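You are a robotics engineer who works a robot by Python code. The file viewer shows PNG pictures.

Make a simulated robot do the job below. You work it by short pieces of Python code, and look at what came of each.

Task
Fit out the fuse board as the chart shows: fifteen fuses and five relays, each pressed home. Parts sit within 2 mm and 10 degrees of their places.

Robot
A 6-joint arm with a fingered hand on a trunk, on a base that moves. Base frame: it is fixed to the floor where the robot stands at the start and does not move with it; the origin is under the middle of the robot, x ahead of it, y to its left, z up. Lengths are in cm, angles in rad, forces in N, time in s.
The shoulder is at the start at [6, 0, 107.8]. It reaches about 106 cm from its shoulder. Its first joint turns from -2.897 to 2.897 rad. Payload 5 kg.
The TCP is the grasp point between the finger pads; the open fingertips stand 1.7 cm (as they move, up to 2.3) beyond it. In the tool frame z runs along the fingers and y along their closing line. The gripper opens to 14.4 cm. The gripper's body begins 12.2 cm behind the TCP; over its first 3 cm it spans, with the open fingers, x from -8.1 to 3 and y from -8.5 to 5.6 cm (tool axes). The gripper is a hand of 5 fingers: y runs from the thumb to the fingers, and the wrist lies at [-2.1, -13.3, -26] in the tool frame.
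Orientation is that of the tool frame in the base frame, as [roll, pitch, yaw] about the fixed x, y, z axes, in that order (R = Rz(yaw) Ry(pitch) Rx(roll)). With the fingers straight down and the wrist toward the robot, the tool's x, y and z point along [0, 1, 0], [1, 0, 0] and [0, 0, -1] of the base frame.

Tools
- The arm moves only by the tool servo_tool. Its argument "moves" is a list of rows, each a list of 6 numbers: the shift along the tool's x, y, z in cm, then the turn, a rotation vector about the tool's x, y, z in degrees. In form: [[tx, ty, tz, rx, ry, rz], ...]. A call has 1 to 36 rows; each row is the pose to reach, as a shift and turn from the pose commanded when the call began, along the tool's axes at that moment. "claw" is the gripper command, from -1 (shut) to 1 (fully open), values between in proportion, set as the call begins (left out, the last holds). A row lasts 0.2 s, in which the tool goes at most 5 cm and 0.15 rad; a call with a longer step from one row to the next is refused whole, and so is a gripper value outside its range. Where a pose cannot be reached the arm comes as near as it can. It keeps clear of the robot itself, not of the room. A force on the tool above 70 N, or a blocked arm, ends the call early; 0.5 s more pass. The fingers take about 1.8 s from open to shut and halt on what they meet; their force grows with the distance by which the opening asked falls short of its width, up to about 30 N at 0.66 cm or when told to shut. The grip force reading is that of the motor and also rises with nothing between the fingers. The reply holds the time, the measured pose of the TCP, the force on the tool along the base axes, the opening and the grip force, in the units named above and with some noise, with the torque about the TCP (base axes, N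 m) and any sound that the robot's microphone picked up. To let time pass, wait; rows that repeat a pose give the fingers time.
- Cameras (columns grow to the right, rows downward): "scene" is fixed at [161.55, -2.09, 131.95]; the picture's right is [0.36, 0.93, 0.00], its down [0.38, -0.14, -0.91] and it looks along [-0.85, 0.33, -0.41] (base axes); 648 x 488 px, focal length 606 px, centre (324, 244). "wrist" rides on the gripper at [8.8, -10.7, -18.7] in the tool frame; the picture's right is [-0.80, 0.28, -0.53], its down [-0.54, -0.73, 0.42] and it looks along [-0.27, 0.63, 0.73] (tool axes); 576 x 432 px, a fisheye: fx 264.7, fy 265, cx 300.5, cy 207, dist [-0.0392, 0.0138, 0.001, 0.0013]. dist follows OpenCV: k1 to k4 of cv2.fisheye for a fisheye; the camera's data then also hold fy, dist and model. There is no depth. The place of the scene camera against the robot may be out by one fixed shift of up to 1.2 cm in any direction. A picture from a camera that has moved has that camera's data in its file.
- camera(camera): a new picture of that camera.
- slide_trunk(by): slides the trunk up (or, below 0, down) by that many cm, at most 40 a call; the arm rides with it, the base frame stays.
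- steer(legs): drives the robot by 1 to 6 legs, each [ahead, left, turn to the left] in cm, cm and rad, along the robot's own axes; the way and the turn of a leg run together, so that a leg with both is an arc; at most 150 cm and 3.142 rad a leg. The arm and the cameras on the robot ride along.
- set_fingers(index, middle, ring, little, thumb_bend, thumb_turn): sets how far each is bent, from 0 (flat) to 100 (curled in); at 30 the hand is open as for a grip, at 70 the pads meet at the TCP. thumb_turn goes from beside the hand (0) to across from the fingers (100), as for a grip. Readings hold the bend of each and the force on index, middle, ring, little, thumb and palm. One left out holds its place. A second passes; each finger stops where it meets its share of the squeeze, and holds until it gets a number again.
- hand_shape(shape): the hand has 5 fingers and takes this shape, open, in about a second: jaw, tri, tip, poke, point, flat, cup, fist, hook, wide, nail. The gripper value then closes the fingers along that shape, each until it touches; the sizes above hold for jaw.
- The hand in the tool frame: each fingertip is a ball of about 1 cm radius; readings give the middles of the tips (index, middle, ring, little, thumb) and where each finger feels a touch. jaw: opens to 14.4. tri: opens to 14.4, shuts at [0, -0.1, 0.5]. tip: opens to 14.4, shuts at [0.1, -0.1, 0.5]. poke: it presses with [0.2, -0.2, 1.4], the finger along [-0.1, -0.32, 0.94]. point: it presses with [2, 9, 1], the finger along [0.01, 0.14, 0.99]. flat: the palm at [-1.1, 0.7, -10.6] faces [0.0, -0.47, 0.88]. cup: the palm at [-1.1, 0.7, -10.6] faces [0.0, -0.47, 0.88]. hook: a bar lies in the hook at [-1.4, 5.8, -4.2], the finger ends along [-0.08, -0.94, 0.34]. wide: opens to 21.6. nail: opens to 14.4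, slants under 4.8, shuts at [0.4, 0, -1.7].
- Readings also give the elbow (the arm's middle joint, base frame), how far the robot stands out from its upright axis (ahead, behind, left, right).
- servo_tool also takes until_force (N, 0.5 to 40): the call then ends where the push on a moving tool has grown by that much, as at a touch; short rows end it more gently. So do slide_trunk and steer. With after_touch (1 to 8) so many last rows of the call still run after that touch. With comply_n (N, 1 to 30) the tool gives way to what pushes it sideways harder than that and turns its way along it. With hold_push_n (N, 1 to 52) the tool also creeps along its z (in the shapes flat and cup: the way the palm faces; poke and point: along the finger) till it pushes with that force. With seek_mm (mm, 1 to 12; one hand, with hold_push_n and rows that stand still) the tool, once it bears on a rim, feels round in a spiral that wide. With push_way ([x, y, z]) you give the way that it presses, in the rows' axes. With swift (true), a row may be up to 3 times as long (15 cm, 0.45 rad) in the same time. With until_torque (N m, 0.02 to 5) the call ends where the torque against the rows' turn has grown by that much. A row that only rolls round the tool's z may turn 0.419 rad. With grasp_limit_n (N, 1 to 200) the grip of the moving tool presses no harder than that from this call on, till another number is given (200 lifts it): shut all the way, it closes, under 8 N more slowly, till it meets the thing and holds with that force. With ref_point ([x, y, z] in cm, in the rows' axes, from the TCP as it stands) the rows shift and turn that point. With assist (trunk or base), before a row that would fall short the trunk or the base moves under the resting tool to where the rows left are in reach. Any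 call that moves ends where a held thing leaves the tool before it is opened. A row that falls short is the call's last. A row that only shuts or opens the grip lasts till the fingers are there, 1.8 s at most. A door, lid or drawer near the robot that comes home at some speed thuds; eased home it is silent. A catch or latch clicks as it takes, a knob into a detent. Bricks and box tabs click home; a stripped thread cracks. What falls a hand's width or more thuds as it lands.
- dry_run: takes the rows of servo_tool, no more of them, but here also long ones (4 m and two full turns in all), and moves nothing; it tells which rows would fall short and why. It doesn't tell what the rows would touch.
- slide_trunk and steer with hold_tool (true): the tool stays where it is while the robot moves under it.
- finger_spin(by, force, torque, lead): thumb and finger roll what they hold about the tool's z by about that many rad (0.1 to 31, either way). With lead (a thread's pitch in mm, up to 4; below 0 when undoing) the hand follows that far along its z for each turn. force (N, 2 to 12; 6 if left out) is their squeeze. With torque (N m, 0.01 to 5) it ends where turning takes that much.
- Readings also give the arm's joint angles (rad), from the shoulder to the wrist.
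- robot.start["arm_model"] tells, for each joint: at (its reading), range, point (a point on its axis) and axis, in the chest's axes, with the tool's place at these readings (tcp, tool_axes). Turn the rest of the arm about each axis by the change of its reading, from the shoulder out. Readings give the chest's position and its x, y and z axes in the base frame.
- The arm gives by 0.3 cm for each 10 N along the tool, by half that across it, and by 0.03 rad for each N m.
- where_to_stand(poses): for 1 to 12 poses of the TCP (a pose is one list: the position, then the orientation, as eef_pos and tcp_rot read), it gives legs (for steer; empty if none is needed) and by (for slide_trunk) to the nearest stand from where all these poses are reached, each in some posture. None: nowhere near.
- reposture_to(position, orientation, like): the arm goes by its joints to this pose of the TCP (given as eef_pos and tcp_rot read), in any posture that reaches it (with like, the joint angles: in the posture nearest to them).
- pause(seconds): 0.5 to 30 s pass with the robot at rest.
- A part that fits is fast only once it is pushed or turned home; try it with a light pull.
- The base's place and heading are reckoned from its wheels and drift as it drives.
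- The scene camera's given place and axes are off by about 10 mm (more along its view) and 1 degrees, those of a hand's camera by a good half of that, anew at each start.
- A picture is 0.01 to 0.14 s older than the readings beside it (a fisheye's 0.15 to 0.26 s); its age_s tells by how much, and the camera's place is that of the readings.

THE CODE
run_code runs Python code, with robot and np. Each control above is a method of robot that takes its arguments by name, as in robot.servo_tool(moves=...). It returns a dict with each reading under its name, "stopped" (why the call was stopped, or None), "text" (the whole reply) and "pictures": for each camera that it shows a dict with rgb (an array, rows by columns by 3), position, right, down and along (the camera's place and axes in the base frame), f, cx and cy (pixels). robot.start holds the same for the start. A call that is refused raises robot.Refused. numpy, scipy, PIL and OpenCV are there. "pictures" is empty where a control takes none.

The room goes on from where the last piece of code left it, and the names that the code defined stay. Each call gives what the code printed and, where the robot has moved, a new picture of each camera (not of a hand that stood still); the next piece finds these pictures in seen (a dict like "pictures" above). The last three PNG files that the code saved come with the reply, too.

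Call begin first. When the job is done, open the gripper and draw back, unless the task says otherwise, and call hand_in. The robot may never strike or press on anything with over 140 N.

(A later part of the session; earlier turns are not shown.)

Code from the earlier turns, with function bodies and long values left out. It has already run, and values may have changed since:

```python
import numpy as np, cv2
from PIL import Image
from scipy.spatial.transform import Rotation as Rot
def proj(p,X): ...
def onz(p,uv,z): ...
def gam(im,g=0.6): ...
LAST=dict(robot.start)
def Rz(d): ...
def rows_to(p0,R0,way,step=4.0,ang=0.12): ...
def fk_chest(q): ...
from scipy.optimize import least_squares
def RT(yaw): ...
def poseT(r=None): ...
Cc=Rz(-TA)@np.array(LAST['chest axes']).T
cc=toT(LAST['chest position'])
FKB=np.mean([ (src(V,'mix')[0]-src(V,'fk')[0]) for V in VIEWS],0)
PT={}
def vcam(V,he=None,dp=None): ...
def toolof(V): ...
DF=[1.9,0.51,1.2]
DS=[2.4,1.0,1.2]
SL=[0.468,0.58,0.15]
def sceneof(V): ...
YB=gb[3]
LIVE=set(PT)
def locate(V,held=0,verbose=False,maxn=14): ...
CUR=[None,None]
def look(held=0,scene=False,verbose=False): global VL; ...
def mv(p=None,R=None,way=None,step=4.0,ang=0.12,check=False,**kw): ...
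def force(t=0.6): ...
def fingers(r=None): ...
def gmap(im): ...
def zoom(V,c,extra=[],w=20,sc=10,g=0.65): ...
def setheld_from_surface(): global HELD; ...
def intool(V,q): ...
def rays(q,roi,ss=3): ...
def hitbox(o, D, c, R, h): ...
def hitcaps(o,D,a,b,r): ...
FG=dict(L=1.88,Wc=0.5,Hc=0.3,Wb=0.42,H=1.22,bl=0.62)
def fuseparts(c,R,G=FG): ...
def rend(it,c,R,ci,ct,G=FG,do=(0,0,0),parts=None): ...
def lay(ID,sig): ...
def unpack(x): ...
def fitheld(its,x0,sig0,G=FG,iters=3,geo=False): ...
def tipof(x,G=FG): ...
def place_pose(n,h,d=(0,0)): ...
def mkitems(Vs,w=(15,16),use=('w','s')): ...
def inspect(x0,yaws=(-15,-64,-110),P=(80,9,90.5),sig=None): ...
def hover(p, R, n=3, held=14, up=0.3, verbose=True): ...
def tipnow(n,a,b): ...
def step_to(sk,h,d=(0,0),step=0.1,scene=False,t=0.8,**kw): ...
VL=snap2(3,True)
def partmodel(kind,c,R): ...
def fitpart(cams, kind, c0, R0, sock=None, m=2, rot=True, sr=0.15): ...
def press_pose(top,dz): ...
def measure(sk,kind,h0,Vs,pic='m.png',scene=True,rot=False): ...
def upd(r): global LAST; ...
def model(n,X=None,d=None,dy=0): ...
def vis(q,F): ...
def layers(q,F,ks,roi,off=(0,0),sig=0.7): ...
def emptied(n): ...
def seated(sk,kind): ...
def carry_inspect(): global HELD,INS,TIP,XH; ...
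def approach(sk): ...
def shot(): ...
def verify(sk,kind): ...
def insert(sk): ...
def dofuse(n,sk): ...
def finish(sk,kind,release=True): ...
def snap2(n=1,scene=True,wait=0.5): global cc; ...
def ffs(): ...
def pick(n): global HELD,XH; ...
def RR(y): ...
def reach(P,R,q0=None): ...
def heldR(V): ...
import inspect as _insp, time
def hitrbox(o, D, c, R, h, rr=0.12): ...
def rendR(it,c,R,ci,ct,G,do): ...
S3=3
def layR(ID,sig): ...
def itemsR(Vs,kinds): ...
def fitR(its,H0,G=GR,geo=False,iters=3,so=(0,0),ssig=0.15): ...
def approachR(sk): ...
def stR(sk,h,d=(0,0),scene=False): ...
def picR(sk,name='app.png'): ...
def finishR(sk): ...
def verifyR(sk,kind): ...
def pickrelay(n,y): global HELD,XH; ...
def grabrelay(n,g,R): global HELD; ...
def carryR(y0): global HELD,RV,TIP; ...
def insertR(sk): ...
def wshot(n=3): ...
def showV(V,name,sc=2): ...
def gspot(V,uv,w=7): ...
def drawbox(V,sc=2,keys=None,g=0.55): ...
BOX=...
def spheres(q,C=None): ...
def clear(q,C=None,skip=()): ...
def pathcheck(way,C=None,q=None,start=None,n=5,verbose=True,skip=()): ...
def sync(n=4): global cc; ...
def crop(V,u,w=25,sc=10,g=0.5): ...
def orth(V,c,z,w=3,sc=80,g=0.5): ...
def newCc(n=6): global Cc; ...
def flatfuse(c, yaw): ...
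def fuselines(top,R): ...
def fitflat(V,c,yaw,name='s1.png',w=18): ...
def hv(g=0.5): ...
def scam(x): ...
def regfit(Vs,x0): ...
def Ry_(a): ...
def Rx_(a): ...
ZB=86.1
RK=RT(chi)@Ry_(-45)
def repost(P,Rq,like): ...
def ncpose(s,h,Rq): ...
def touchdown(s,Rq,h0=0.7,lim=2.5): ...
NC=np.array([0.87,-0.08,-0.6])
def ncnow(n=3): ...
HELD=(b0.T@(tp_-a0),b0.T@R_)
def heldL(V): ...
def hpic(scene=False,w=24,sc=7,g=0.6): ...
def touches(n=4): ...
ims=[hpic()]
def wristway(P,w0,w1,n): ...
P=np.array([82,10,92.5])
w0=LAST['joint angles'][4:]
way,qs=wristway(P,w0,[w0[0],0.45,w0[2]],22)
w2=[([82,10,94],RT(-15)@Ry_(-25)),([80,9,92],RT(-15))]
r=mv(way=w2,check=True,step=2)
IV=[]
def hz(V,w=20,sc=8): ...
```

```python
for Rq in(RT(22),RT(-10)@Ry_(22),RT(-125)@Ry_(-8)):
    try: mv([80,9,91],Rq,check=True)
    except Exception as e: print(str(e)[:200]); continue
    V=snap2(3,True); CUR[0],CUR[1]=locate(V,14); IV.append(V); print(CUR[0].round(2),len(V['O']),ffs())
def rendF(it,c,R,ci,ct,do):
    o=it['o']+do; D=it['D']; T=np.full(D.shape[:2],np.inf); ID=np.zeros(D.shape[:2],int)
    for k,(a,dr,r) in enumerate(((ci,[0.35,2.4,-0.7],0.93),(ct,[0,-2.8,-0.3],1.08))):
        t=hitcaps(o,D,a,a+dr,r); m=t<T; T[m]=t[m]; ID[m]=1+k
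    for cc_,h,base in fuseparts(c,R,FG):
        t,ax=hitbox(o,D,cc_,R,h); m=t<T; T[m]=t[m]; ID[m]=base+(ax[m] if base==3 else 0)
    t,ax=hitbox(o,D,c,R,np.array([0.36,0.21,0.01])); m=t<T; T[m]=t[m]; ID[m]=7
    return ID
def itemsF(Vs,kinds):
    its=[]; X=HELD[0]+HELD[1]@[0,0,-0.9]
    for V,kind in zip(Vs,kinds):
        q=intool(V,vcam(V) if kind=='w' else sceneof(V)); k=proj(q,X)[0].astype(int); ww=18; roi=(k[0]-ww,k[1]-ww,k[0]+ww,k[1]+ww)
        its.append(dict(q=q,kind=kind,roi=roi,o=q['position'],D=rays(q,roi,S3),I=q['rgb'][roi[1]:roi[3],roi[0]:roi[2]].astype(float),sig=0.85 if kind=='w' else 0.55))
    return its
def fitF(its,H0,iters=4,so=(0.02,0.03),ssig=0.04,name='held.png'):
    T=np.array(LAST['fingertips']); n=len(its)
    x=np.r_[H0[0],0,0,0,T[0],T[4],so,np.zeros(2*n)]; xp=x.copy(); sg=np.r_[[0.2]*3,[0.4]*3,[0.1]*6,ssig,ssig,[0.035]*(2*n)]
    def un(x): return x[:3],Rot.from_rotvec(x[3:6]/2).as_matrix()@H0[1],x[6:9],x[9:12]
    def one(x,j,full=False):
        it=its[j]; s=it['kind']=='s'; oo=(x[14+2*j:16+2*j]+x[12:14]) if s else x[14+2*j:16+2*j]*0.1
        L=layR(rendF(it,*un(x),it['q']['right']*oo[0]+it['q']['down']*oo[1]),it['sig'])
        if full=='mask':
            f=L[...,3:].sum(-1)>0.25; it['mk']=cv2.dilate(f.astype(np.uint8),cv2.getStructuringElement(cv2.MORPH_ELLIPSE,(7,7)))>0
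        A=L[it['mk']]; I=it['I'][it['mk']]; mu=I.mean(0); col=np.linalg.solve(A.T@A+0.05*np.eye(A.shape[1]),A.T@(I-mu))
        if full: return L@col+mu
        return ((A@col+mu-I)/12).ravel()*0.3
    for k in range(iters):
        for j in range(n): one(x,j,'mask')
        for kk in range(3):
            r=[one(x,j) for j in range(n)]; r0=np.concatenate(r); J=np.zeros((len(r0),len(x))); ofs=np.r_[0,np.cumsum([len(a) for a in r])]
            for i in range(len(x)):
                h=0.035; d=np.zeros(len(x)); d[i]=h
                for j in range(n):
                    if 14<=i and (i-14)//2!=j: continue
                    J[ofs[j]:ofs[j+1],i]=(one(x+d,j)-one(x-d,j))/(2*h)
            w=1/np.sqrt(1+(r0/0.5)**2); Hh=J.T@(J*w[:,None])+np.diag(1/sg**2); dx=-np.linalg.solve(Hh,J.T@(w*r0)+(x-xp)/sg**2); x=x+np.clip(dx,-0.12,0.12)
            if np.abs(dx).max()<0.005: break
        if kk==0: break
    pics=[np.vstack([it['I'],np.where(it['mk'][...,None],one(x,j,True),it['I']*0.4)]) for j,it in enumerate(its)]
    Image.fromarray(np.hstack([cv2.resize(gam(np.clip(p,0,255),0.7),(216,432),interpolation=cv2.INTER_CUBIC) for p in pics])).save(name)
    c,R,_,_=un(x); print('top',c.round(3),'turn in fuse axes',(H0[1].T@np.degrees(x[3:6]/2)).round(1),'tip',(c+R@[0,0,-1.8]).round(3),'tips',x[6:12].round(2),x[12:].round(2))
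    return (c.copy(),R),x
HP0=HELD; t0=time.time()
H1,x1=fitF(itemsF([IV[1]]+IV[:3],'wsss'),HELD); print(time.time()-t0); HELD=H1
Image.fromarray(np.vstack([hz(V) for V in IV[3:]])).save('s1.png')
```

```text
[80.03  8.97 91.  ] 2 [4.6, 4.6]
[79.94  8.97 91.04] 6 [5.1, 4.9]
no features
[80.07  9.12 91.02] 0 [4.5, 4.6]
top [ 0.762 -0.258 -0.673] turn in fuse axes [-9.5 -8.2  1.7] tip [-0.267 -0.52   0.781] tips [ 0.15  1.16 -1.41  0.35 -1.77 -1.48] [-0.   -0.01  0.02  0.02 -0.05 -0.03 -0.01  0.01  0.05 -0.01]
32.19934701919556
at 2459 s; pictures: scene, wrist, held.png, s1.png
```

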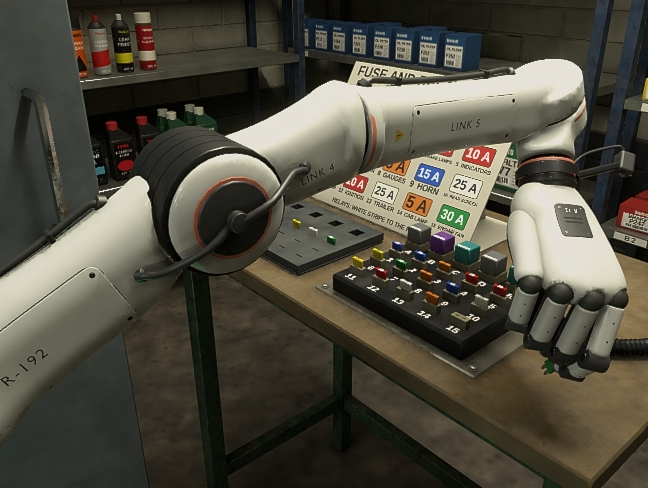

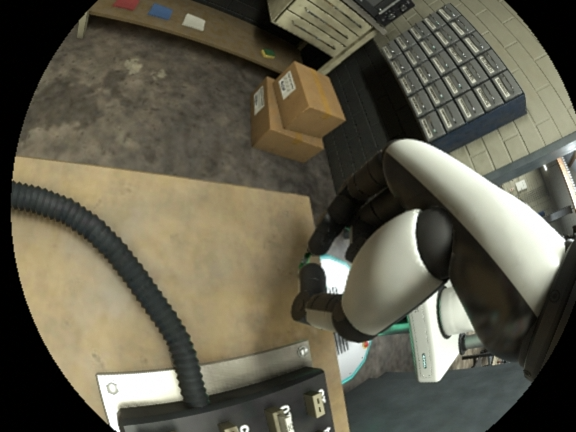

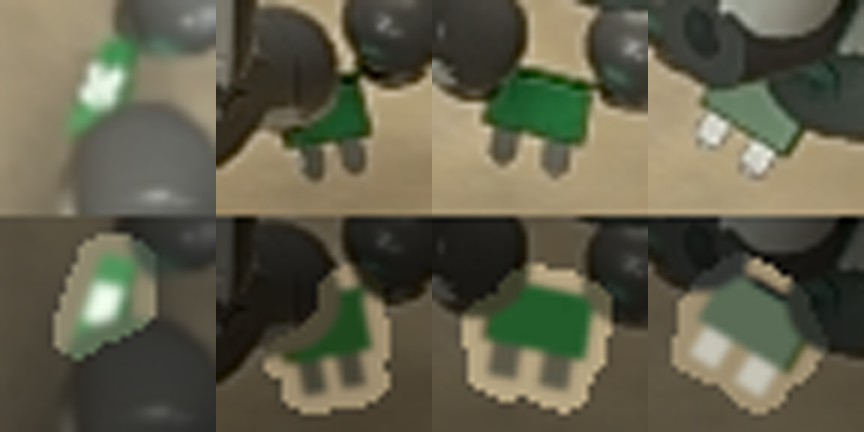

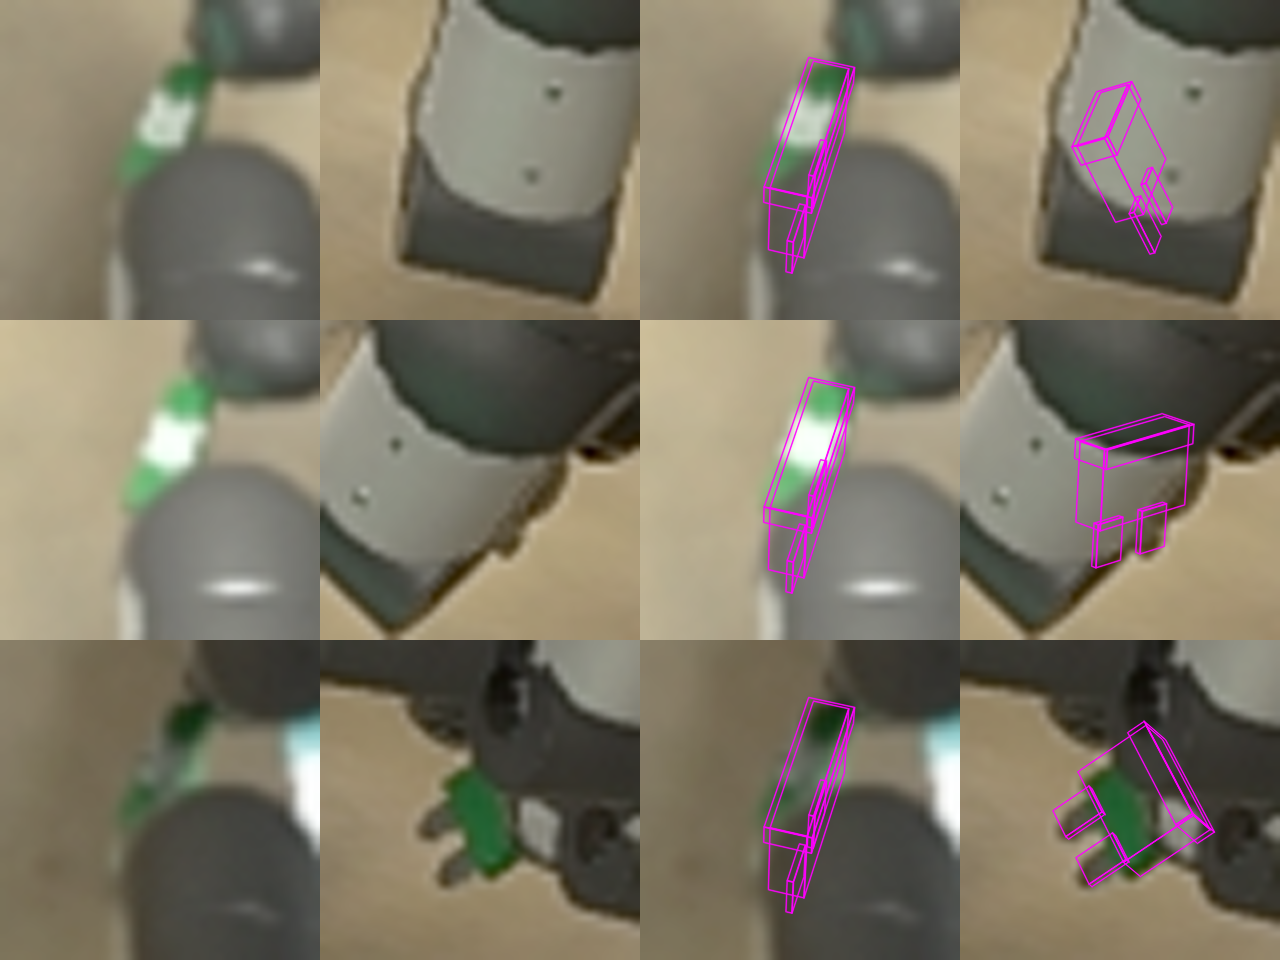

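```python
H2,x2=fitF(itemsF([IV[1],IV[4]]+IV[:3]+[IV[5]],'wwssss'),HELD); HELD=H2; print(HELD[1])
# fuse axes: make its +x agree with the board's +u when the tool's y points along +u
if HELD[1][1,0]<0: HELD=(HELD[0],HELD[1]@np.diag([-1,-1,1.]))
TIP=HELD[0]+HELD[1]@[0,0,-1.8]; p,R=place_pose('15',0); print('TIP',TIP,'tool',p,R, reach(p,R,[-0.15,0.2,0,2,-1.5,0.9,2.7]))
T=np.array(LAST['fingertips']); print(T)
for nm,pt in(('index tip',T[0]),('thumb tip',T[4]),('thumb+2',T[4]+[0,-2,-0.2]),('thumb+3',T[4]+[0,-3,-0.3]),('mid',[-1.5,3,-4.5]),('ring',[-4,3,-4.5]),('little',[-6.2,3,-5.5])): print(nm,(Rz(-YB)@(p+R@pt-PT['15'])).round(2))
print(DS,SL,DF)
```

```text
top [ 0.772 -0.242 -0.684] turn in fuse axes [-0.4  0.2 -3.6] tip [-0.248 -0.498  0.777] tips [ 0.21  1.15 -1.41  0.31 -1.76 -1.5 ] [ 0.02 -0.03  0.03 -0.01 -0.03  0.   -0.05  0.   -0.01  0.01  0.04  0.01  0.02 -0.07]
[[ 0.116 -0.816  0.566]
 [-0.989 -0.041  0.142]
 [-0.093 -0.576 -0.812]]
TIP [-0.248 -0.498  0.777] tool [67.316 10.717 91.617] [[-0.095  0.99   0.107]
 [ 0.819  0.016  0.574]
 [ 0.566  0.142 -0.812]] (array([-0.17,  0.25,  0.  ,  1.95, -1.54,  1.08,  2.43]), np.float64(0.0))
[[ 0.4   1.31 -1.51]
 [-1.17 -0.39 -8.06]
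 [-3.59 -0.85 -9.1 ]
 [-5.2  -0.82 -9.74]
 [ 0.34 -1.92 -1.73]]
index tip [ 1.5  -0.72  2.48]
thumb tip [-1.71 -1.02  2.17]
thumb+2 [-3.7  -1.22  2.04]
thumb+3 [-4.7  -1.32  1.98]
mid [ 3.12 -3.92  4.07]
ring [ 3.4  -5.96  2.66]
little [ 3.57 -8.33  2.22]
[2.4, 1.0, 1.2] [0.468, 0.58, 0.15] [1.9, 0.51, 1.2]
at 2459 s; pictures: held.png
```

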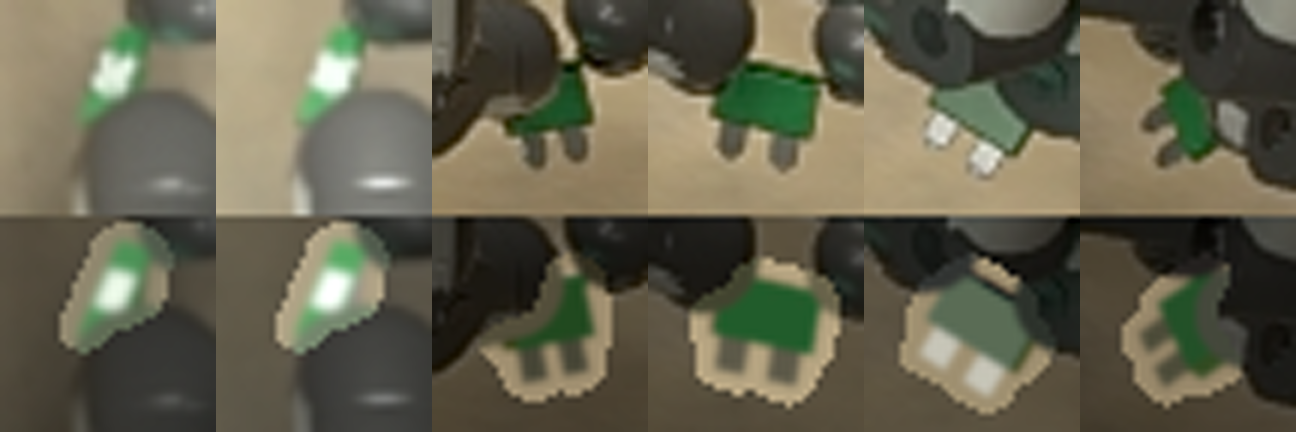

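```python
TH=3.0
def pp15(h,d=(0,0),th=None):
    R=Rz(YB)@Ry_(TH if th is None else th)@HELD[1].T; return PT['15']+Rz(YB)@np.array([d[0],d[1],h])-R@TIP,R
BOX['board']=[44.5,70.5,7,29,86,89.7]
p,R=pp15(4); way=[([80,9,96],RT(-95)),([74,8,97],R),(p,R),pp15(1.5)]; pathcheck(way,skip=('top','apF','apR','FR'))
LIVE.discard('15'); r=mv(way=way[:3],check=True,step=2); print(r['stopped'],r['joint angles'],fingers()); look(14,False,True); print(CUR[0]-p)
p,R=pp15(1.0); hover(p,R,3); keep=list(CUR); look(14,True,True); CUR[0],CUR[1]=keep
def pic15(name='s1.png'): Image.fromarray(np.vstack([zoom(VL,PT['15']+[0,0,1],e,w=36,sc=7,g=0.55) for e in([],[heldL(VL),model('15'),model('f_14')])])).save(name)
pic15(); touches(2)
```

```text
[80.  9. 96.] [ 0.11  0.52  0.    1.25 -1.17  1.68  1.17] ((6.0, 'hand1', 'cond'), np.float64(0.0))
[74.  8. 97.] [-0.02  0.08  0.    1.99 -1.4   0.94  2.25] ((7.4, 'hand1', 'board'), np.float64(0.0))
[67.4 10.7 95.6] [-0.15  0.19  0.    1.91 -1.42  1.07  2.29] ((5.5, 'hand1', 'board'), np.float64(0.0))
[67.4 10.7 93.1] [-0.15  0.22  0.    1.93 -1.45  1.04  2.37] ((3.4, 'hand1', 'board'), np.float64(0.0))
None [-0.148, 0.188, 0.0, 1.906, -1.415, 1.059, 2.292] gap 0.80 gf 5.1 ff [5.4, 5.4] tips [ 0.4   1.31 -1.51  0.43 -1.75 -1.79] touch [[0.7, 0.8, -0.52], [0.69, -1.14, -0.63]]
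n 12 rms 0.24 dp [-0.044  0.076  0.005] [ 0.004  0.035 -0.006]
[-0.076 -0.039 -0.15 ]
hover bias [-0.009 -0.019  0.079] [0.037 0.021 0.033] [-0.08 -0.2  -0.14] 12 0.28
n 11 rms 0.29 dp [-0.015  0.025  0.059] [-0.014  0.036  0.053]
touch (tool) [ 0.72  0.66 -0.61  0.69 -1.17 -0.64] in fuse [ 0.9   0.04  0.04 -0.91 -0.08 -0.21] [4.9, 5.0] [ 0.54  1.31 -1.58  0.27 -1.77 -1.81]
at 2470 s; pictures: scene, wrist, s1.png
```

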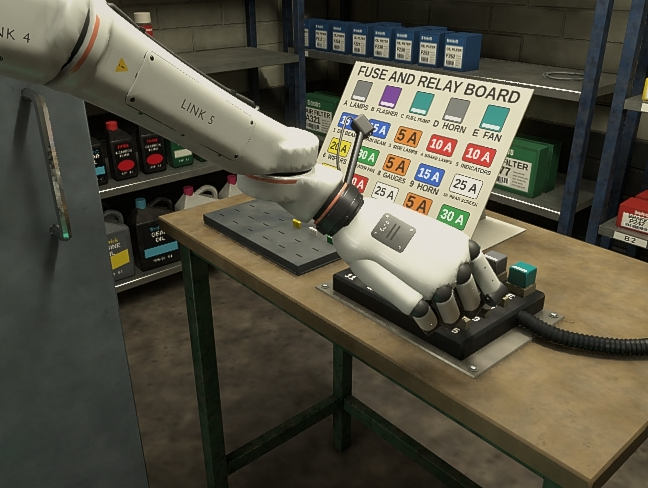

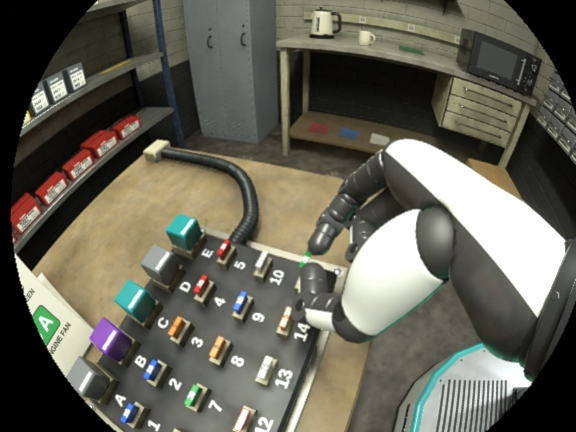

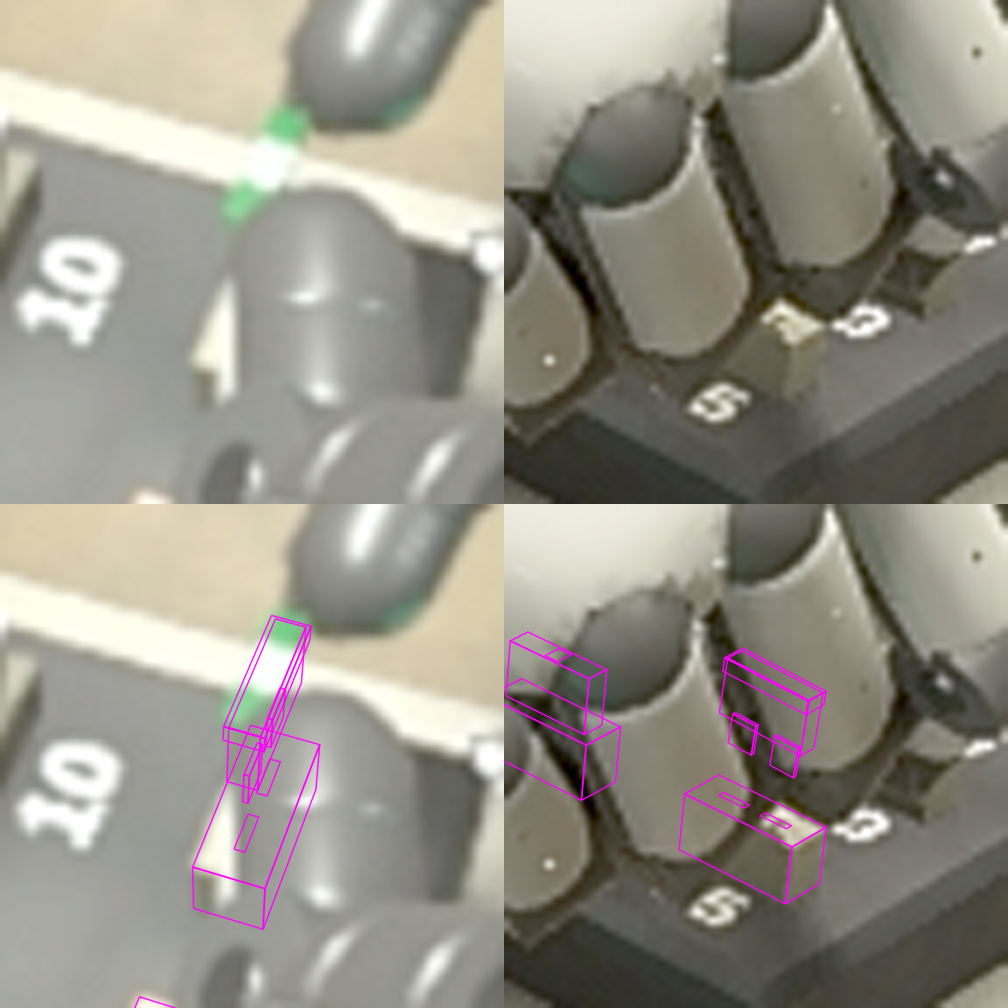

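```python
p,R=pp15(4); r=mv(way=[(p,R),([76,9,96],R),([80,9,91],RT(-85))],check=True,step=2); print(fingers())
IV2=[]
for y in(-85,-50,-15):
    mv([80,9,89.5],RT(y),check=True); V=snap2(2,True); CUR[0],CUR[1]=locate(V,14); IV2.append(V); print(y,CUR[0].round(2),len(V['O']),fingers())
Image.fromarray(np.vstack([hz(V) for V in IV2])).save('s1.png'); touches(2)
H3,x3=fitF(itemsF([IV2[1]]+IV2,'wsss'),HELD)
```

```text
gap 0.80 gf 5.2 ff [4.7, 4.9] tips [ 0.54  1.31 -1.58  0.27 -1.77 -1.81] touch [[0.66, 0.84, -0.58], [0.64, -1.21, -0.66]]
-85 [80.16  9.08 89.55] 2 gap 0.80 gf 4.9 ff [4.7, 4.9] tips [ 0.54  1.31 -1.58  0.27 -1.77 -1.81] touch [[0.67, 0.8, -0.67], [0.65, -1.16, -0.74]]
-50 [79.79  8.93 89.45] 7 gap 0.80 gf 4.4 ff [4.7, 4.9] tips [ 0.54  1.31 -1.58  0.27 -1.77 -1.81] touch [[0.71, 0.81, -0.55], [0.72, -1.21, -0.64]]
-15 [80.05  9.   89.51] 3 gap 0.80 gf 5.4 ff [4.7, 4.9] tips [ 0.54  1.31 -1.58  0.27 -1.77 -1.81] touch [[0.69, 0.73, -0.65], [0.85, -1.23, -0.68]]
touch (tool) [ 0.64  0.71 -0.58  0.77 -1.19 -0.64] in fuse [ 0.97 -0.   -0.02 -0.93 -0.01 -0.17] [4.7, 4.9] [ 0.54  1.31 -1.58  0.27 -1.77 -1.81]
top [ 0.852 -0.199 -0.76 ] turn in fuse axes [6.2 2.7 1.5] tip [ 0.007 -0.53   0.795] tips [ 0.16  1.28 -1.36  0.29 -1.76 -1.58] [ 0.   -0.    0.    0.    0.03 -0.01 -0.03  0.01 -0.01 -0.02]
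at 2482 s; pictures: scene, wrist, s1.png, held.png
```

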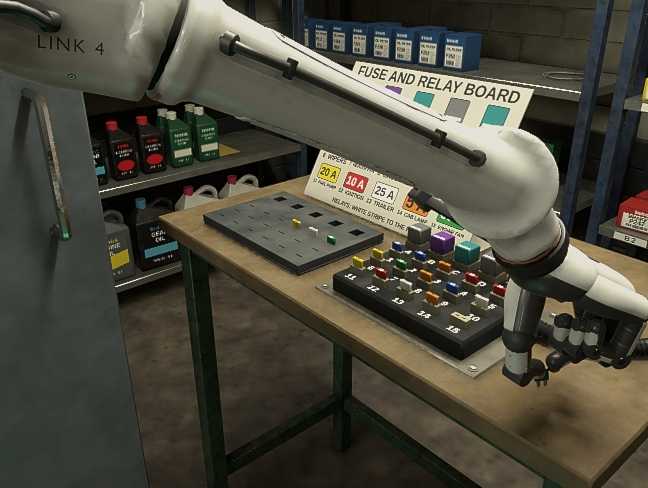

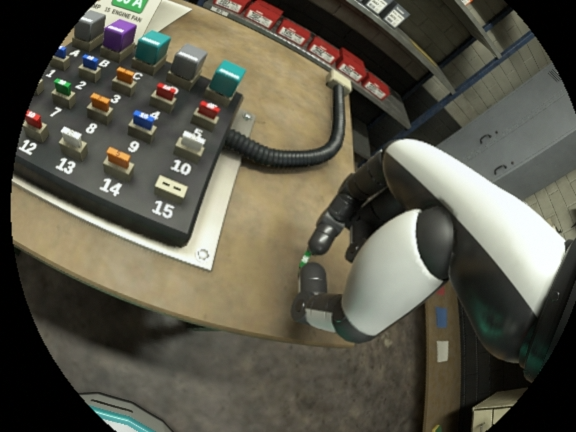

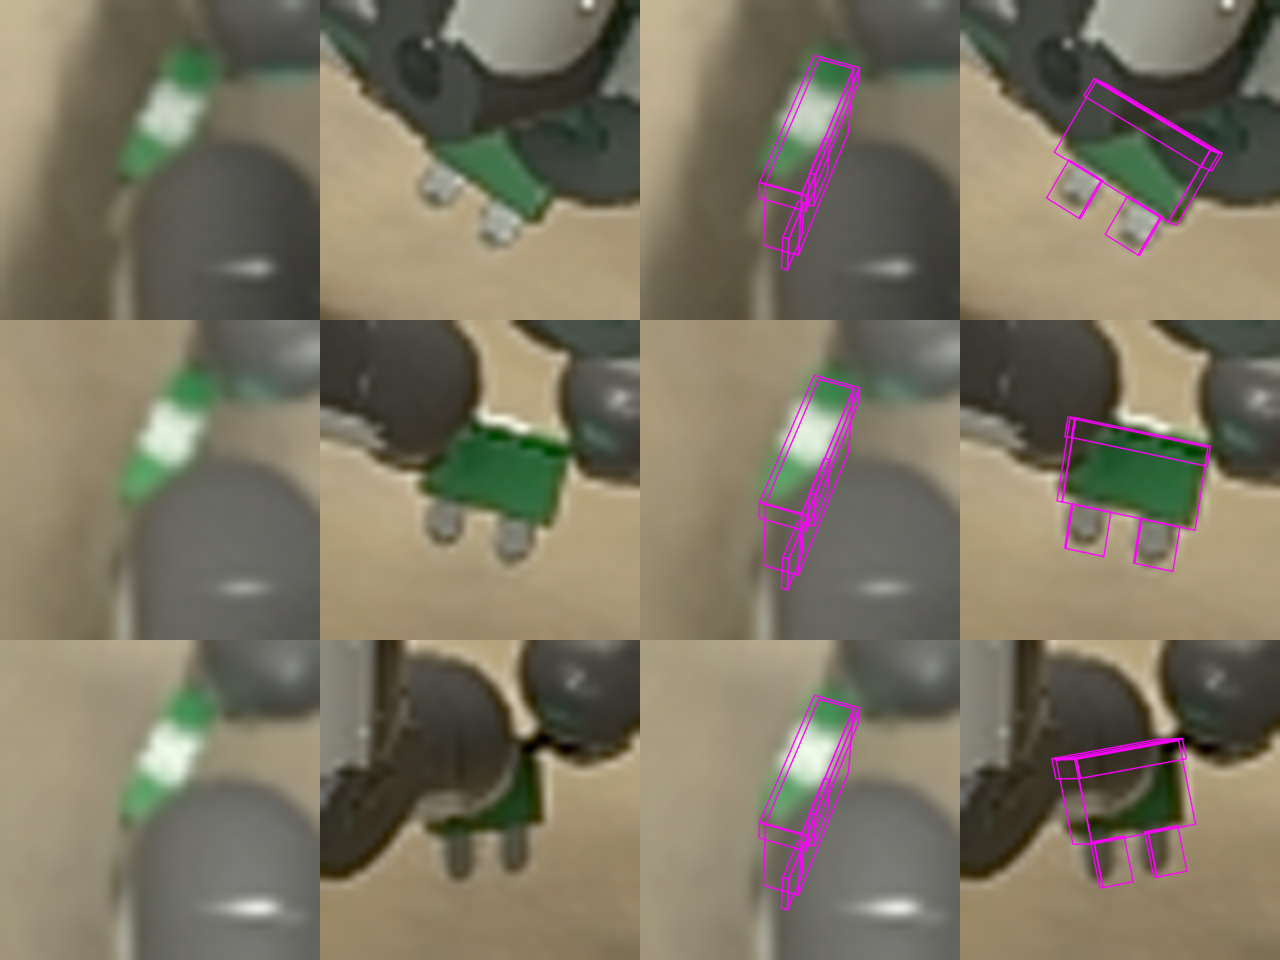

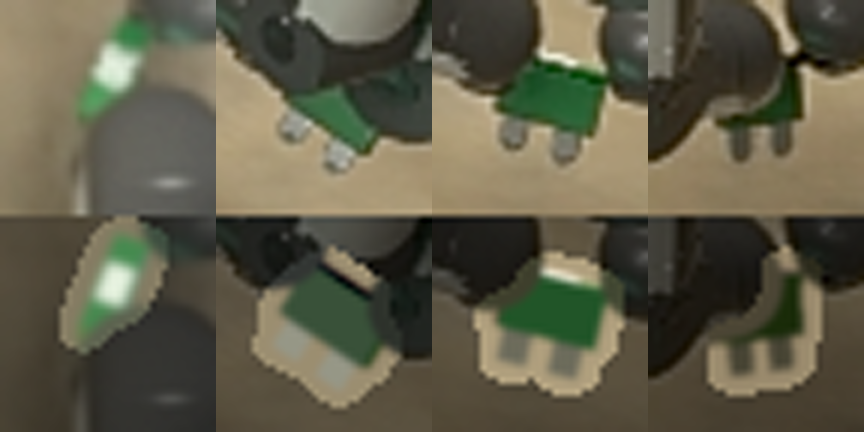

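```python
HELD=H3; TIP=HELD[0]+HELD[1]@[0,0,-1.8]
FP=[([0.5,1.3,-1.55],0.92),([0.8,3.4,-2.2],1.05),([1.2,5.6,-4.2],1.15),([0.3,-1.8,-1.75],1.06),([0.2,-4.6,-2.0],1.25),([-1.3,3.3,-4.6],1.15),([-3.7,3.0,-5.5],1.15),([-5.7,2.6,-6.9],1.1),([-1.25,0.6,-6.2],1.0),([-3.6,0.3,-7.1],1.0)]
def drawFP(V,sc=5,w=75):
    q=dict(sceneof(V)); tp,tR=toolof(V); k=proj(q,tp+tR@[-1.5,1,-3])[0].astype(int); im=cv2.resize(gam(q['rgb'][k[1]-w+20:k[1]+w-20,max(0,k[0]-w):k[0]+w],0.55),None,fx=sc,fy=sc,interpolation=cv2.INTER_CUBIC); im=np.pad(im,((0,0),(0,2*w*sc-im.shape[1]),(0,0)))
    for i,(p_,r_) in enumerate(FP):
        X=tp+tR@p_; u=(proj(q,X)[0]-[k[0]-w,k[1]-w+20]+0.5)*sc; rr=r_*q['f']/((X-q['position'])@q['along'])*sc
        cv2.circle(im,(int(u[0]),int(u[1])),int(rr),(255,0,255),1); cv2.putText(im,str(i),(int(u[0])-5,int(u[1])+5),0,0.5,(255,255,0),1)
    return im
Image.fromarray(np.vstack([np.hstack([drawFP(IV2[2]),drawFP(IV2[1])]),np.hstack([drawFP(IV2[0]),drawFP(IV[3])])])).save('s1.png')
Hf=(HELD[0],HELD[1]@np.diag([-1,-1,1.])); R=Rz(YB)@Hf[1].T; p=PT['15']-R@TIP; print(p,R)
for i,(p_,r_) in enumerate(FP): print(i,(Rz(-YB)@(p+R@p_-PT['15'])).round(2),r_)
for B in([60,-52],[60,-46],[66,-46],[72,-46],[66,-42]):
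    C=np.r_[B,cc[2]]; print(B,[reach(p+[0,0,h]-(C-cc),R,[0.3,0.8,0,1,0,2,-2.2]) for h in(0,4)])
```

```text
[66.533 11.334 91.556] [[ 0.095 -0.983 -0.158]
 [-0.878 -0.008 -0.479]
 [ 0.469  0.184 -0.864]]
0 [-1.4   0.64  2.59] 0.92
1 [-3.33  0.62  3.68] 1.05
2 [-5.15  1.16  6.  ] 1.15
3 [1.65 1.01 2.1 ] 1.06
4 [4.43 1.31 1.75] 1.25
5 [-3.13  3.62  4.75] 1.15
6 [-2.99  6.17  4.35] 1.15
7 [-2.62  8.61  4.54] 1.1
8 [-0.24  4.44  5.66] 1.0
9 [-0.09  6.94  5.28] 1.0
[60, -52] [(array([ 0.33,  1.04,  0.  ,  0.66, -0.58,  2.86, -2.91]), np.float64(1.32)), (array([ 0.33,  0.96,  0.  ,  0.69, -0.57,  2.86, -2.88]), np.float64(2.16))]
[60, -46] [(array([ 0.35,  0.85,  0.  ,  0.99, -0.5 ,  2.7 , -2.88]), np.float64(0.0)), (array([ 0.35,  0.82,  0.  ,  0.95, -0.63,  2.86, -2.98]), np.float64(0.26))]
[66, -46] [(array([ 0.26,  0.79,  0.  ,  1.1 , -0.29,  2.5 , -2.68]), np.float64(0.0)), (array([ 0.26,  0.76,  0.  ,  1.05, -0.39,  2.64, -2.74]), np.float64(0.0))]
[72, -46] [(array([ 0.18,  0.74,  0.  ,  1.18, -0.15,  2.35, -2.53]), np.float64(0.0)), (array([ 0.18,  0.71,  0.  ,  1.12, -0.21,  2.46, -2.55]), np.float64(0.0))]
[66, -42] [(array([ 0.28,  0.66,  0.  ,  1.31, -0.24,  2.39, -2.67]), np.float64(0.0)), (array([ 0.28,  0.63,  0.  ,  1.26, -0.32,  2.51, -2.71]), np.float64(0.0))]
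at 2482 s; pictures: s1.png
```

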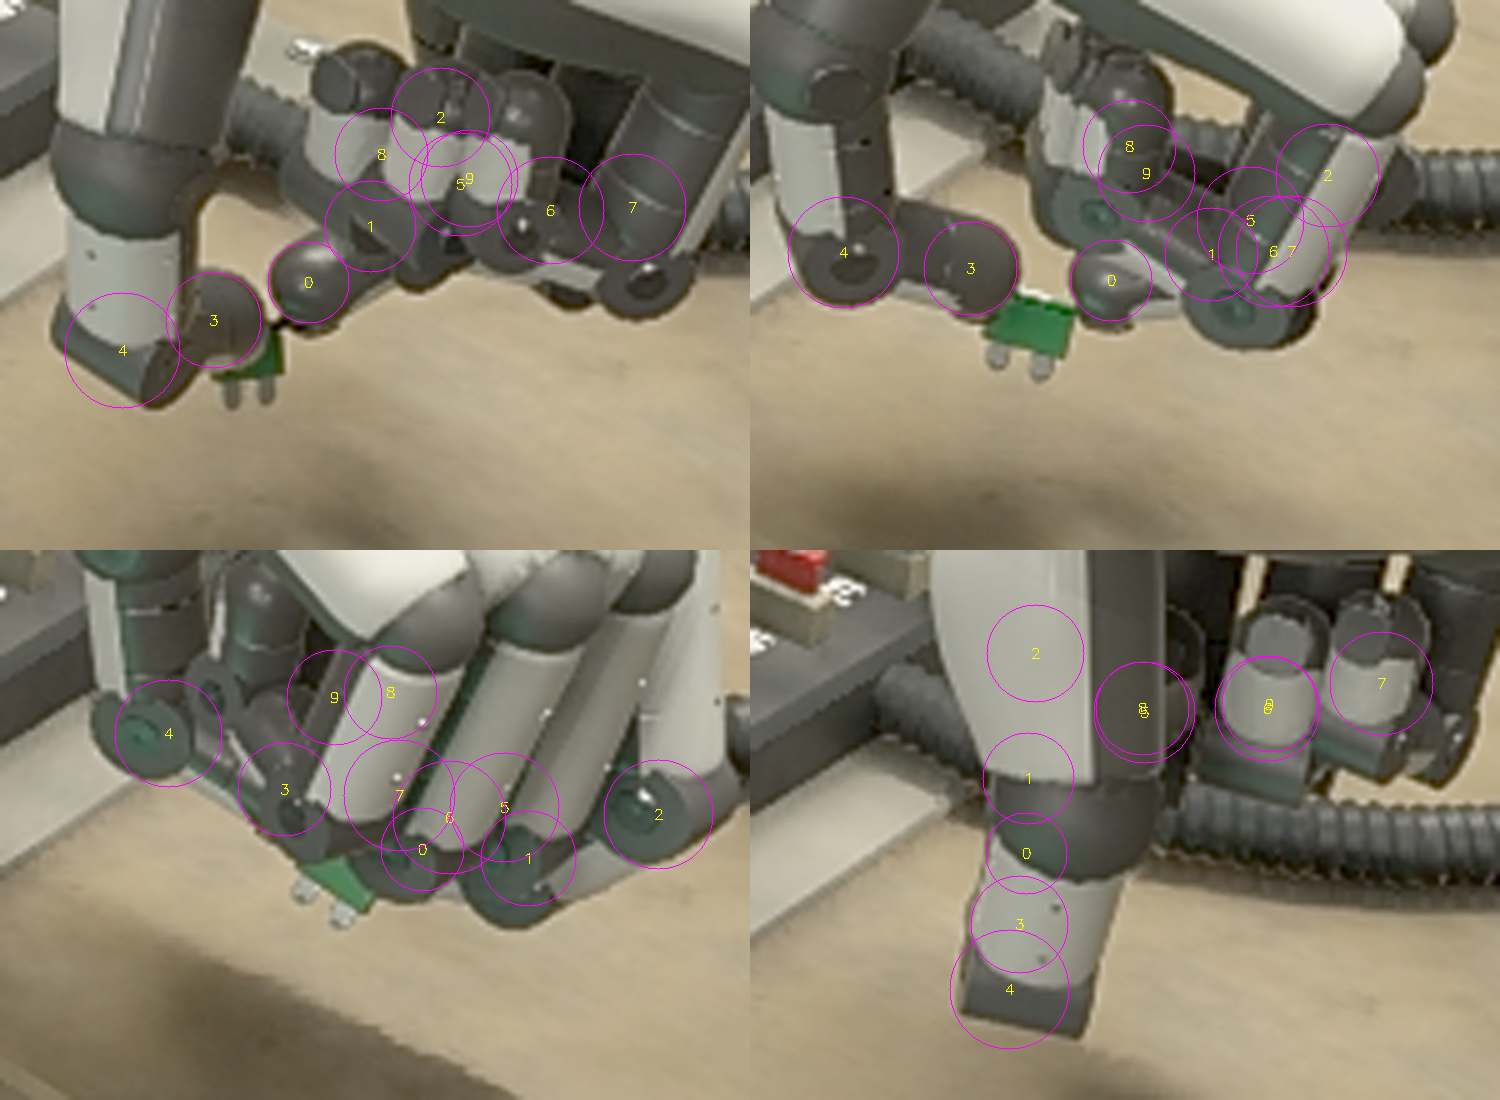

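```python
RK0=RT(0)@Ry_(-46); X0=np.array([81.5,8.6,ZB])
def at(X,h,Rq,pt): return X+[0,0,h]-Rq@pt
way=[([81,9,90],RT(-5)@Ry_(-20)),(at(X0,2.0,RK0,NC),RK0)]; pathcheck(way,skip=('top','apF','apR','FR'))
r=mv(way=way,check=True,step=2,ang=0.08); print(r['joint angles'],fingers()); force(0.6); CUR[0],CUR[1]=poseT()
r=mv(at(X0,0.8,RK0,NC),RK0,step=0.4,until_force=2.5); print(r['stopped'])
for h in np.arange(0.65,-0.5,-0.14):
    mv(at(X0,h,RK0,NC),RK0,step=0.2); F=force(0.6); a,b=poseT(); print('h %.2f'%h,'NC z %.2f'%((a+b@NC)[2]-ZB),F.round(1),fingers())
    if F[2]>1.3 or (a+b@NC)[2]-ZB<0.05: break
Image.fromarray(hpic(True)).save('s1.png')
```

```text
[81.  9. 90.] [ 0.26  0.27  0.    1.78 -0.55  0.49 -0.07] ((3.1, 'hand2', 'cond'), np.float64(0.0))
[82.5  8.7 88.3] [ 0.11  0.31  0.    1.93 -1.67  0.62  0.7 ] ((1.4, 'hand3', 'cond'), np.float64(0.0))
[0.115, 0.311, 0.0, 1.916, -1.641, 0.614, 0.675] gap 0.66 gf 4.5 ff [4.7, 4.7] tips [ 0.36  1.29 -1.54  0.22 -1.81 -1.62] touch [[0.6, 0.81, -0.54], [0.68, -1.14, -0.61]]
None
h 0.65 NC z 0.84 [-0.  -0.2 -0. ] gap 0.66 gf 5.0 ff [4.6, 4.8] tips [ 0.36  1.29 -1.54  0.22 -1.81 -1.62] touch [[0.56, 0.85, -0.46], [0.66, -1.09, -0.57]]
h 0.51 NC z 0.65 [ 0.1  0.1 -0. ] gap 0.66 gf 4.9 ff [4.5, 4.8] tips [ 0.36  1.29 -1.54  0.22 -1.81 -1.62] touch [[0.51, 0.85, -0.4], [0.73, -1.01, -0.58]]
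h 0.37 NC z 0.46 [0.2 0.3 0.3] gap 0.66 gf 5.3 ff [4.7, 5.0] tips [ 0.36  1.29 -1.54  0.22 -1.81 -1.62] touch [[0.58, 0.82, -0.46], [0.6, -1.09, -0.63]]
h 0.23 NC z 0.38 [-0.2 -0.2  0.7] gap 0.70 gf 4.7 ff [4.9, 5.1] tips [ 0.36  1.29 -1.54  0.35 -1.75 -1.74] touch [[0.76, 0.91, -0.47], [0.76, -1.11, -0.72]]
h 0.09 NC z 0.22 [0.7 0.6 2.4] gap 0.73 gf 5.0 ff [5.9, 6.0] tips [ 0.36  1.29 -1.54  0.26 -1.82 -1.85] touch [[0.73, 0.79, -0.47], [0.76, -1.11, -0.61]]
at 2493 s; pictures: scene, wrist, s1.png
```

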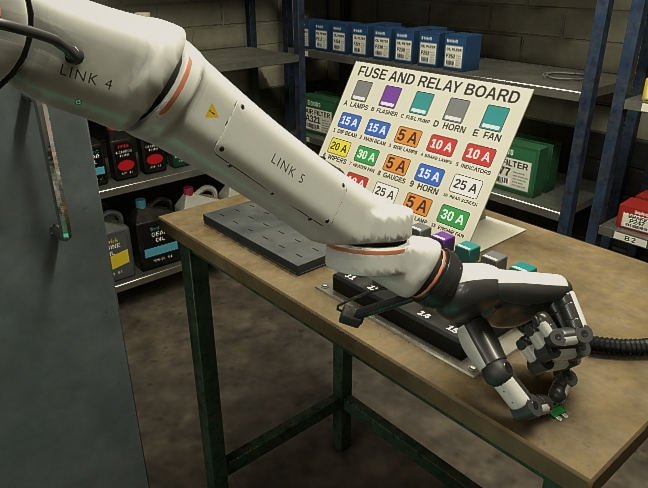

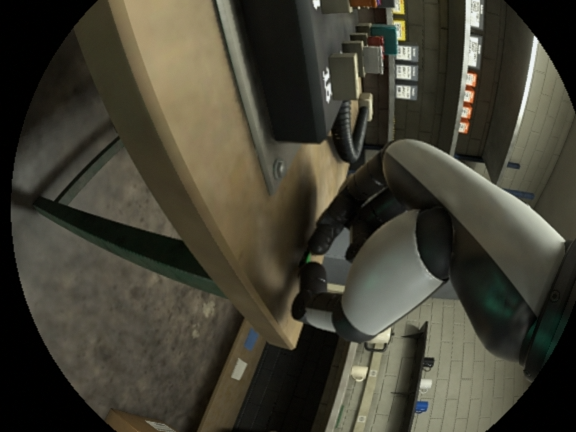

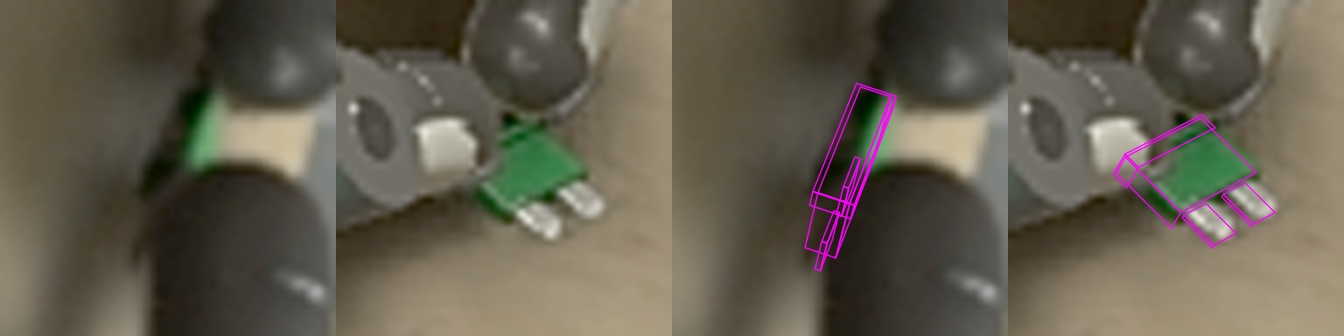

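```python
mv(at(X0,0.2,RK0,NC),RK0,step=0.2); mv(claw=-0.62,grasp_limit_n=3); force(0.5); print(fingers())
r=mv(way=[(at(X0,2.5,RK0,NC),RK0),([84,9,92],RT(-5)@Ry_(-15)),([85,12,91],RT(-10))],step=1.5,check=True)
V=snap2(3,True); CUR[0],CUR[1]=locate(V,0,True)
q=vcam(V); c=np.array([82.3,8.4,ZB+0.23]); c=onz(q,gspot(q,proj(q,c)[0],14),ZB+0.4); c[2]=ZB+0.23; print(c)
cf,yf=fitflat(V,c,170,None); cf,yf=fitflat(V,cf,yf,'s1.png')
```

```text
gap 2.74 gf 0.0 ff [0.0, 0.0] tips [ 0.24  2.45 -1.52  0.25 -2.56 -1.88] touch None
n 5 rms 0.12 dp [-0.074 -0.027 -0.072] [-0.007 -0.017  0.015]
[81.955  8.413 86.33 ]
flat fuse [81.97  8.45 86.33] yaw 168.8 rms 12.2
flat fuse [81.97  8.45 86.33] yaw 168.8 rms 12.2
at 2500 s; pictures: scene, wrist, s1.png
```

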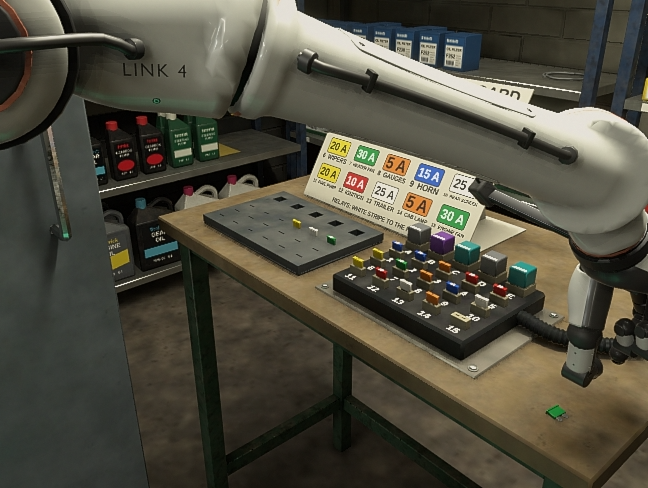

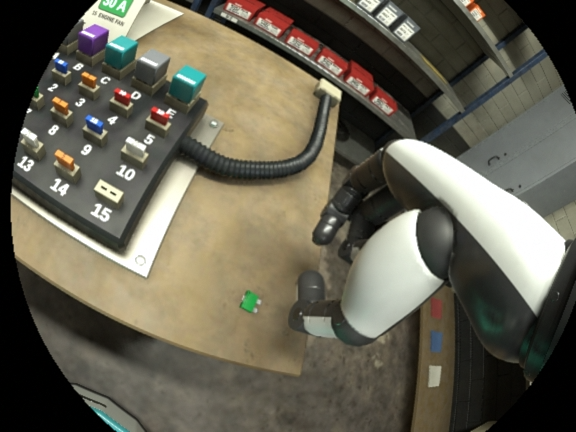

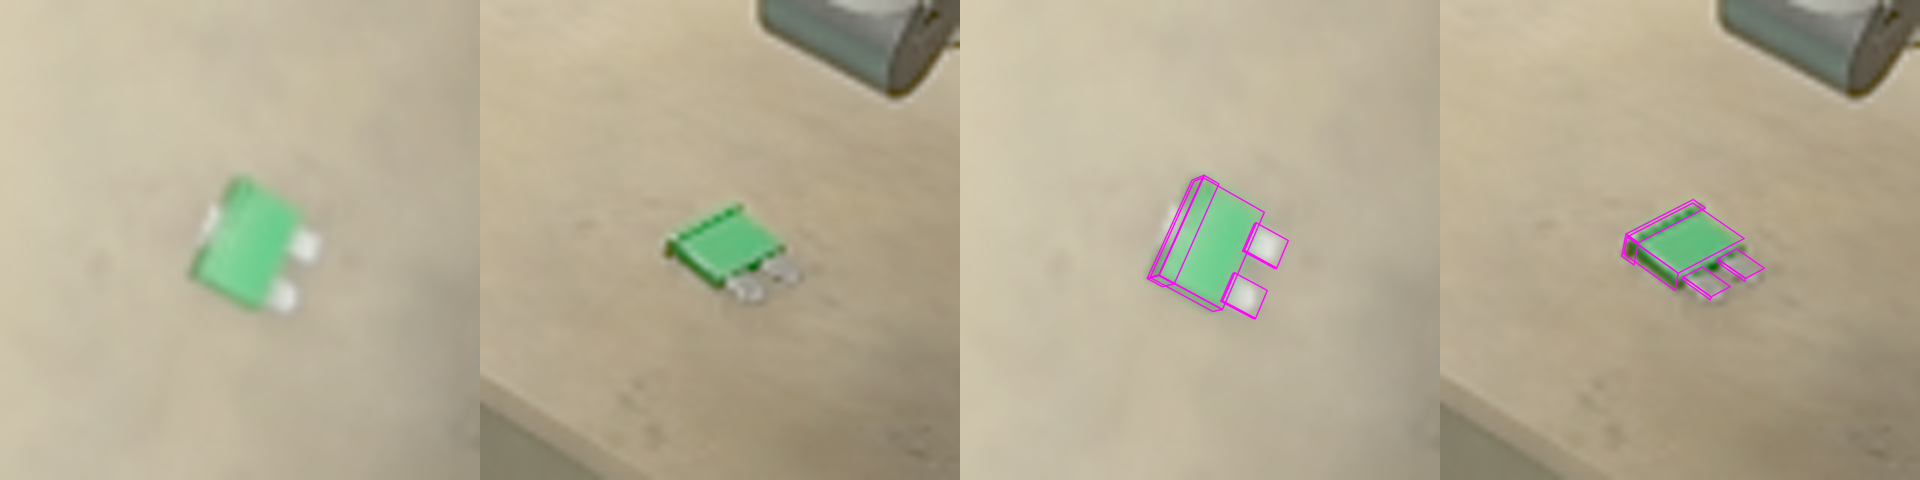

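```python
def nailpick(cf,yf,Z,xoff=0.12):
    global HELD
    y=yf-180; RN=RT(y)@Rx_(-2); g=cf-RT(y)@[xoff,-0.12,0]
    r=mv(way=[([g[0],g[1],Z+3],RN),([g[0],g[1],Z+0.6],RN)],step=1,check=True,claw=-0.62,grasp_limit_n=3); force(0.6)
    V=snap2(2,False); CUR[0],CUR[1]=toolof(V); cf,yf=fitflat(V,cf,yf,None); g=cf-RT(y)@[xoff,-0.12,0]
    for z in(0.1,-0.25,-0.45,-0.6,-0.75,-0.88):
        mv([g[0],g[1],Z+z],RN,step=0.25); F=force(0.6)
        if F[2]>1.5: break
    V=snap2(2,False); a,b=toolof(V); c2,y2=fitflat(V,cf,yf,None); e=b.T@(c2-a); print('in tool',e.round(2),z,F.round(1),fingers())
    assert abs(e[0]-xoff)<0.22 and abs(e[1]+0.12)<0.3
    tp_,R_=flatfuse(c2,y2); HELD=(b.T@(tp_-a),b.T@R_)
    r=upd(robot.servo_tool(moves=[[0]*6]*10,claw=-1,grasp_limit_n=4,hold_push_n=2)); force(0.6); print(fingers()); CUR[0],CUR[1]=poseT()
    r=mv(CUR[0]+[0,0,0.9],RN,step=0.45); force(0.6); touches(3); assert min(ffs())>2
nailpick(cf,yf,ZB)
IV=[]
for y in(-15,-50,-80):
    mv([80,9,89],RT(y),check=True); V=snap2(2,True); CUR[0],CUR[1]=locate(V,14); IV.append(V); print(y,CUR[0].round(2),len(V['O']),fingers())
H1,x1=fitF(itemsF([IV[1]]+IV,'wsss'),HELD); HELD=H1; print(HELD[1]); Image.fromarray(np.vstack([hz(V) for V in IV])).save('s1.png')
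```

```text
flat fuse [81.88  8.52 86.33] yaw 167.8 rms 16.1
flat fuse [81.99  8.61 86.33] yaw 166.2 rms 14.1
in tool [ 0.07 -0.03 -0.84] -0.75 [-0.7  0.   1.5] gap 2.76 gf 0.1 ff [1.1, 0.6] tips [ 0.24  2.45 -1.52  0.4  -2.51 -1.89] touch [[0.8, 1.76, -0.56], [0.38, -2.49, -0.76]]
gap 1.19 gf 3.7 ff [4.6, 3.6] tips [ 0.34  1.53 -1.58  0.24 -1.92 -1.73] touch [[0.22, 0.86, -0.89], [0.14, -1.06, -0.93]]
touch (tool) [-0.12  0.7  -0.82 -0.27 -1.09 -0.68] in fuse [-0.74  0.   -0.75  1.04 -0.2  -0.98] [2.8, 2.9] [ 0.44  1.47 -1.54  0.24 -1.92 -1.73]
-15 [79.8   8.95 88.93] 5 gap 1.15 gf 4.7 ff [2.9, 2.7] tips [ 0.44  1.47 -1.54  0.24 -1.92 -1.73] touch [[-0.25, 0.69, -0.77], [-0.27, -1.12, -0.73]]
-50 [80.08  9.09 88.95] 7 gap 1.14 gf 4.2 ff [3.9, 3.8] tips [ 0.39  1.48 -1.55  0.24 -1.92 -1.73] touch [[-0.05, 0.75, -0.69], [-0.25, -1.1, -0.7]]
-80 [79.96  8.93 89.13] 3 gap 1.12 gf 3.7 ff [3.6, 3.7] tips [ 0.49  1.42 -1.63  0.24 -1.92 -1.73] touch [[-0.23, 0.77, -0.78], [-0.2, -1.15, -0.65]]
top [ 0.607 -0.149 -0.702] turn in fuse axes [10.6  3.1  3.5] tip [-1.162 -0.104 -1.029] tips [ 0.27  1.48 -1.48  0.31 -1.79 -1.67] [ 0.03  0.01  0.   -0.   -0.02 -0.04  0.   -0.04  0.03  0.07]
[[-0.006  0.183  0.983]
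 [-0.995  0.099 -0.025]
 [-0.102 -0.978  0.181]]
at 2523 s; pictures: scene, wrist, held.png, s1.png
```

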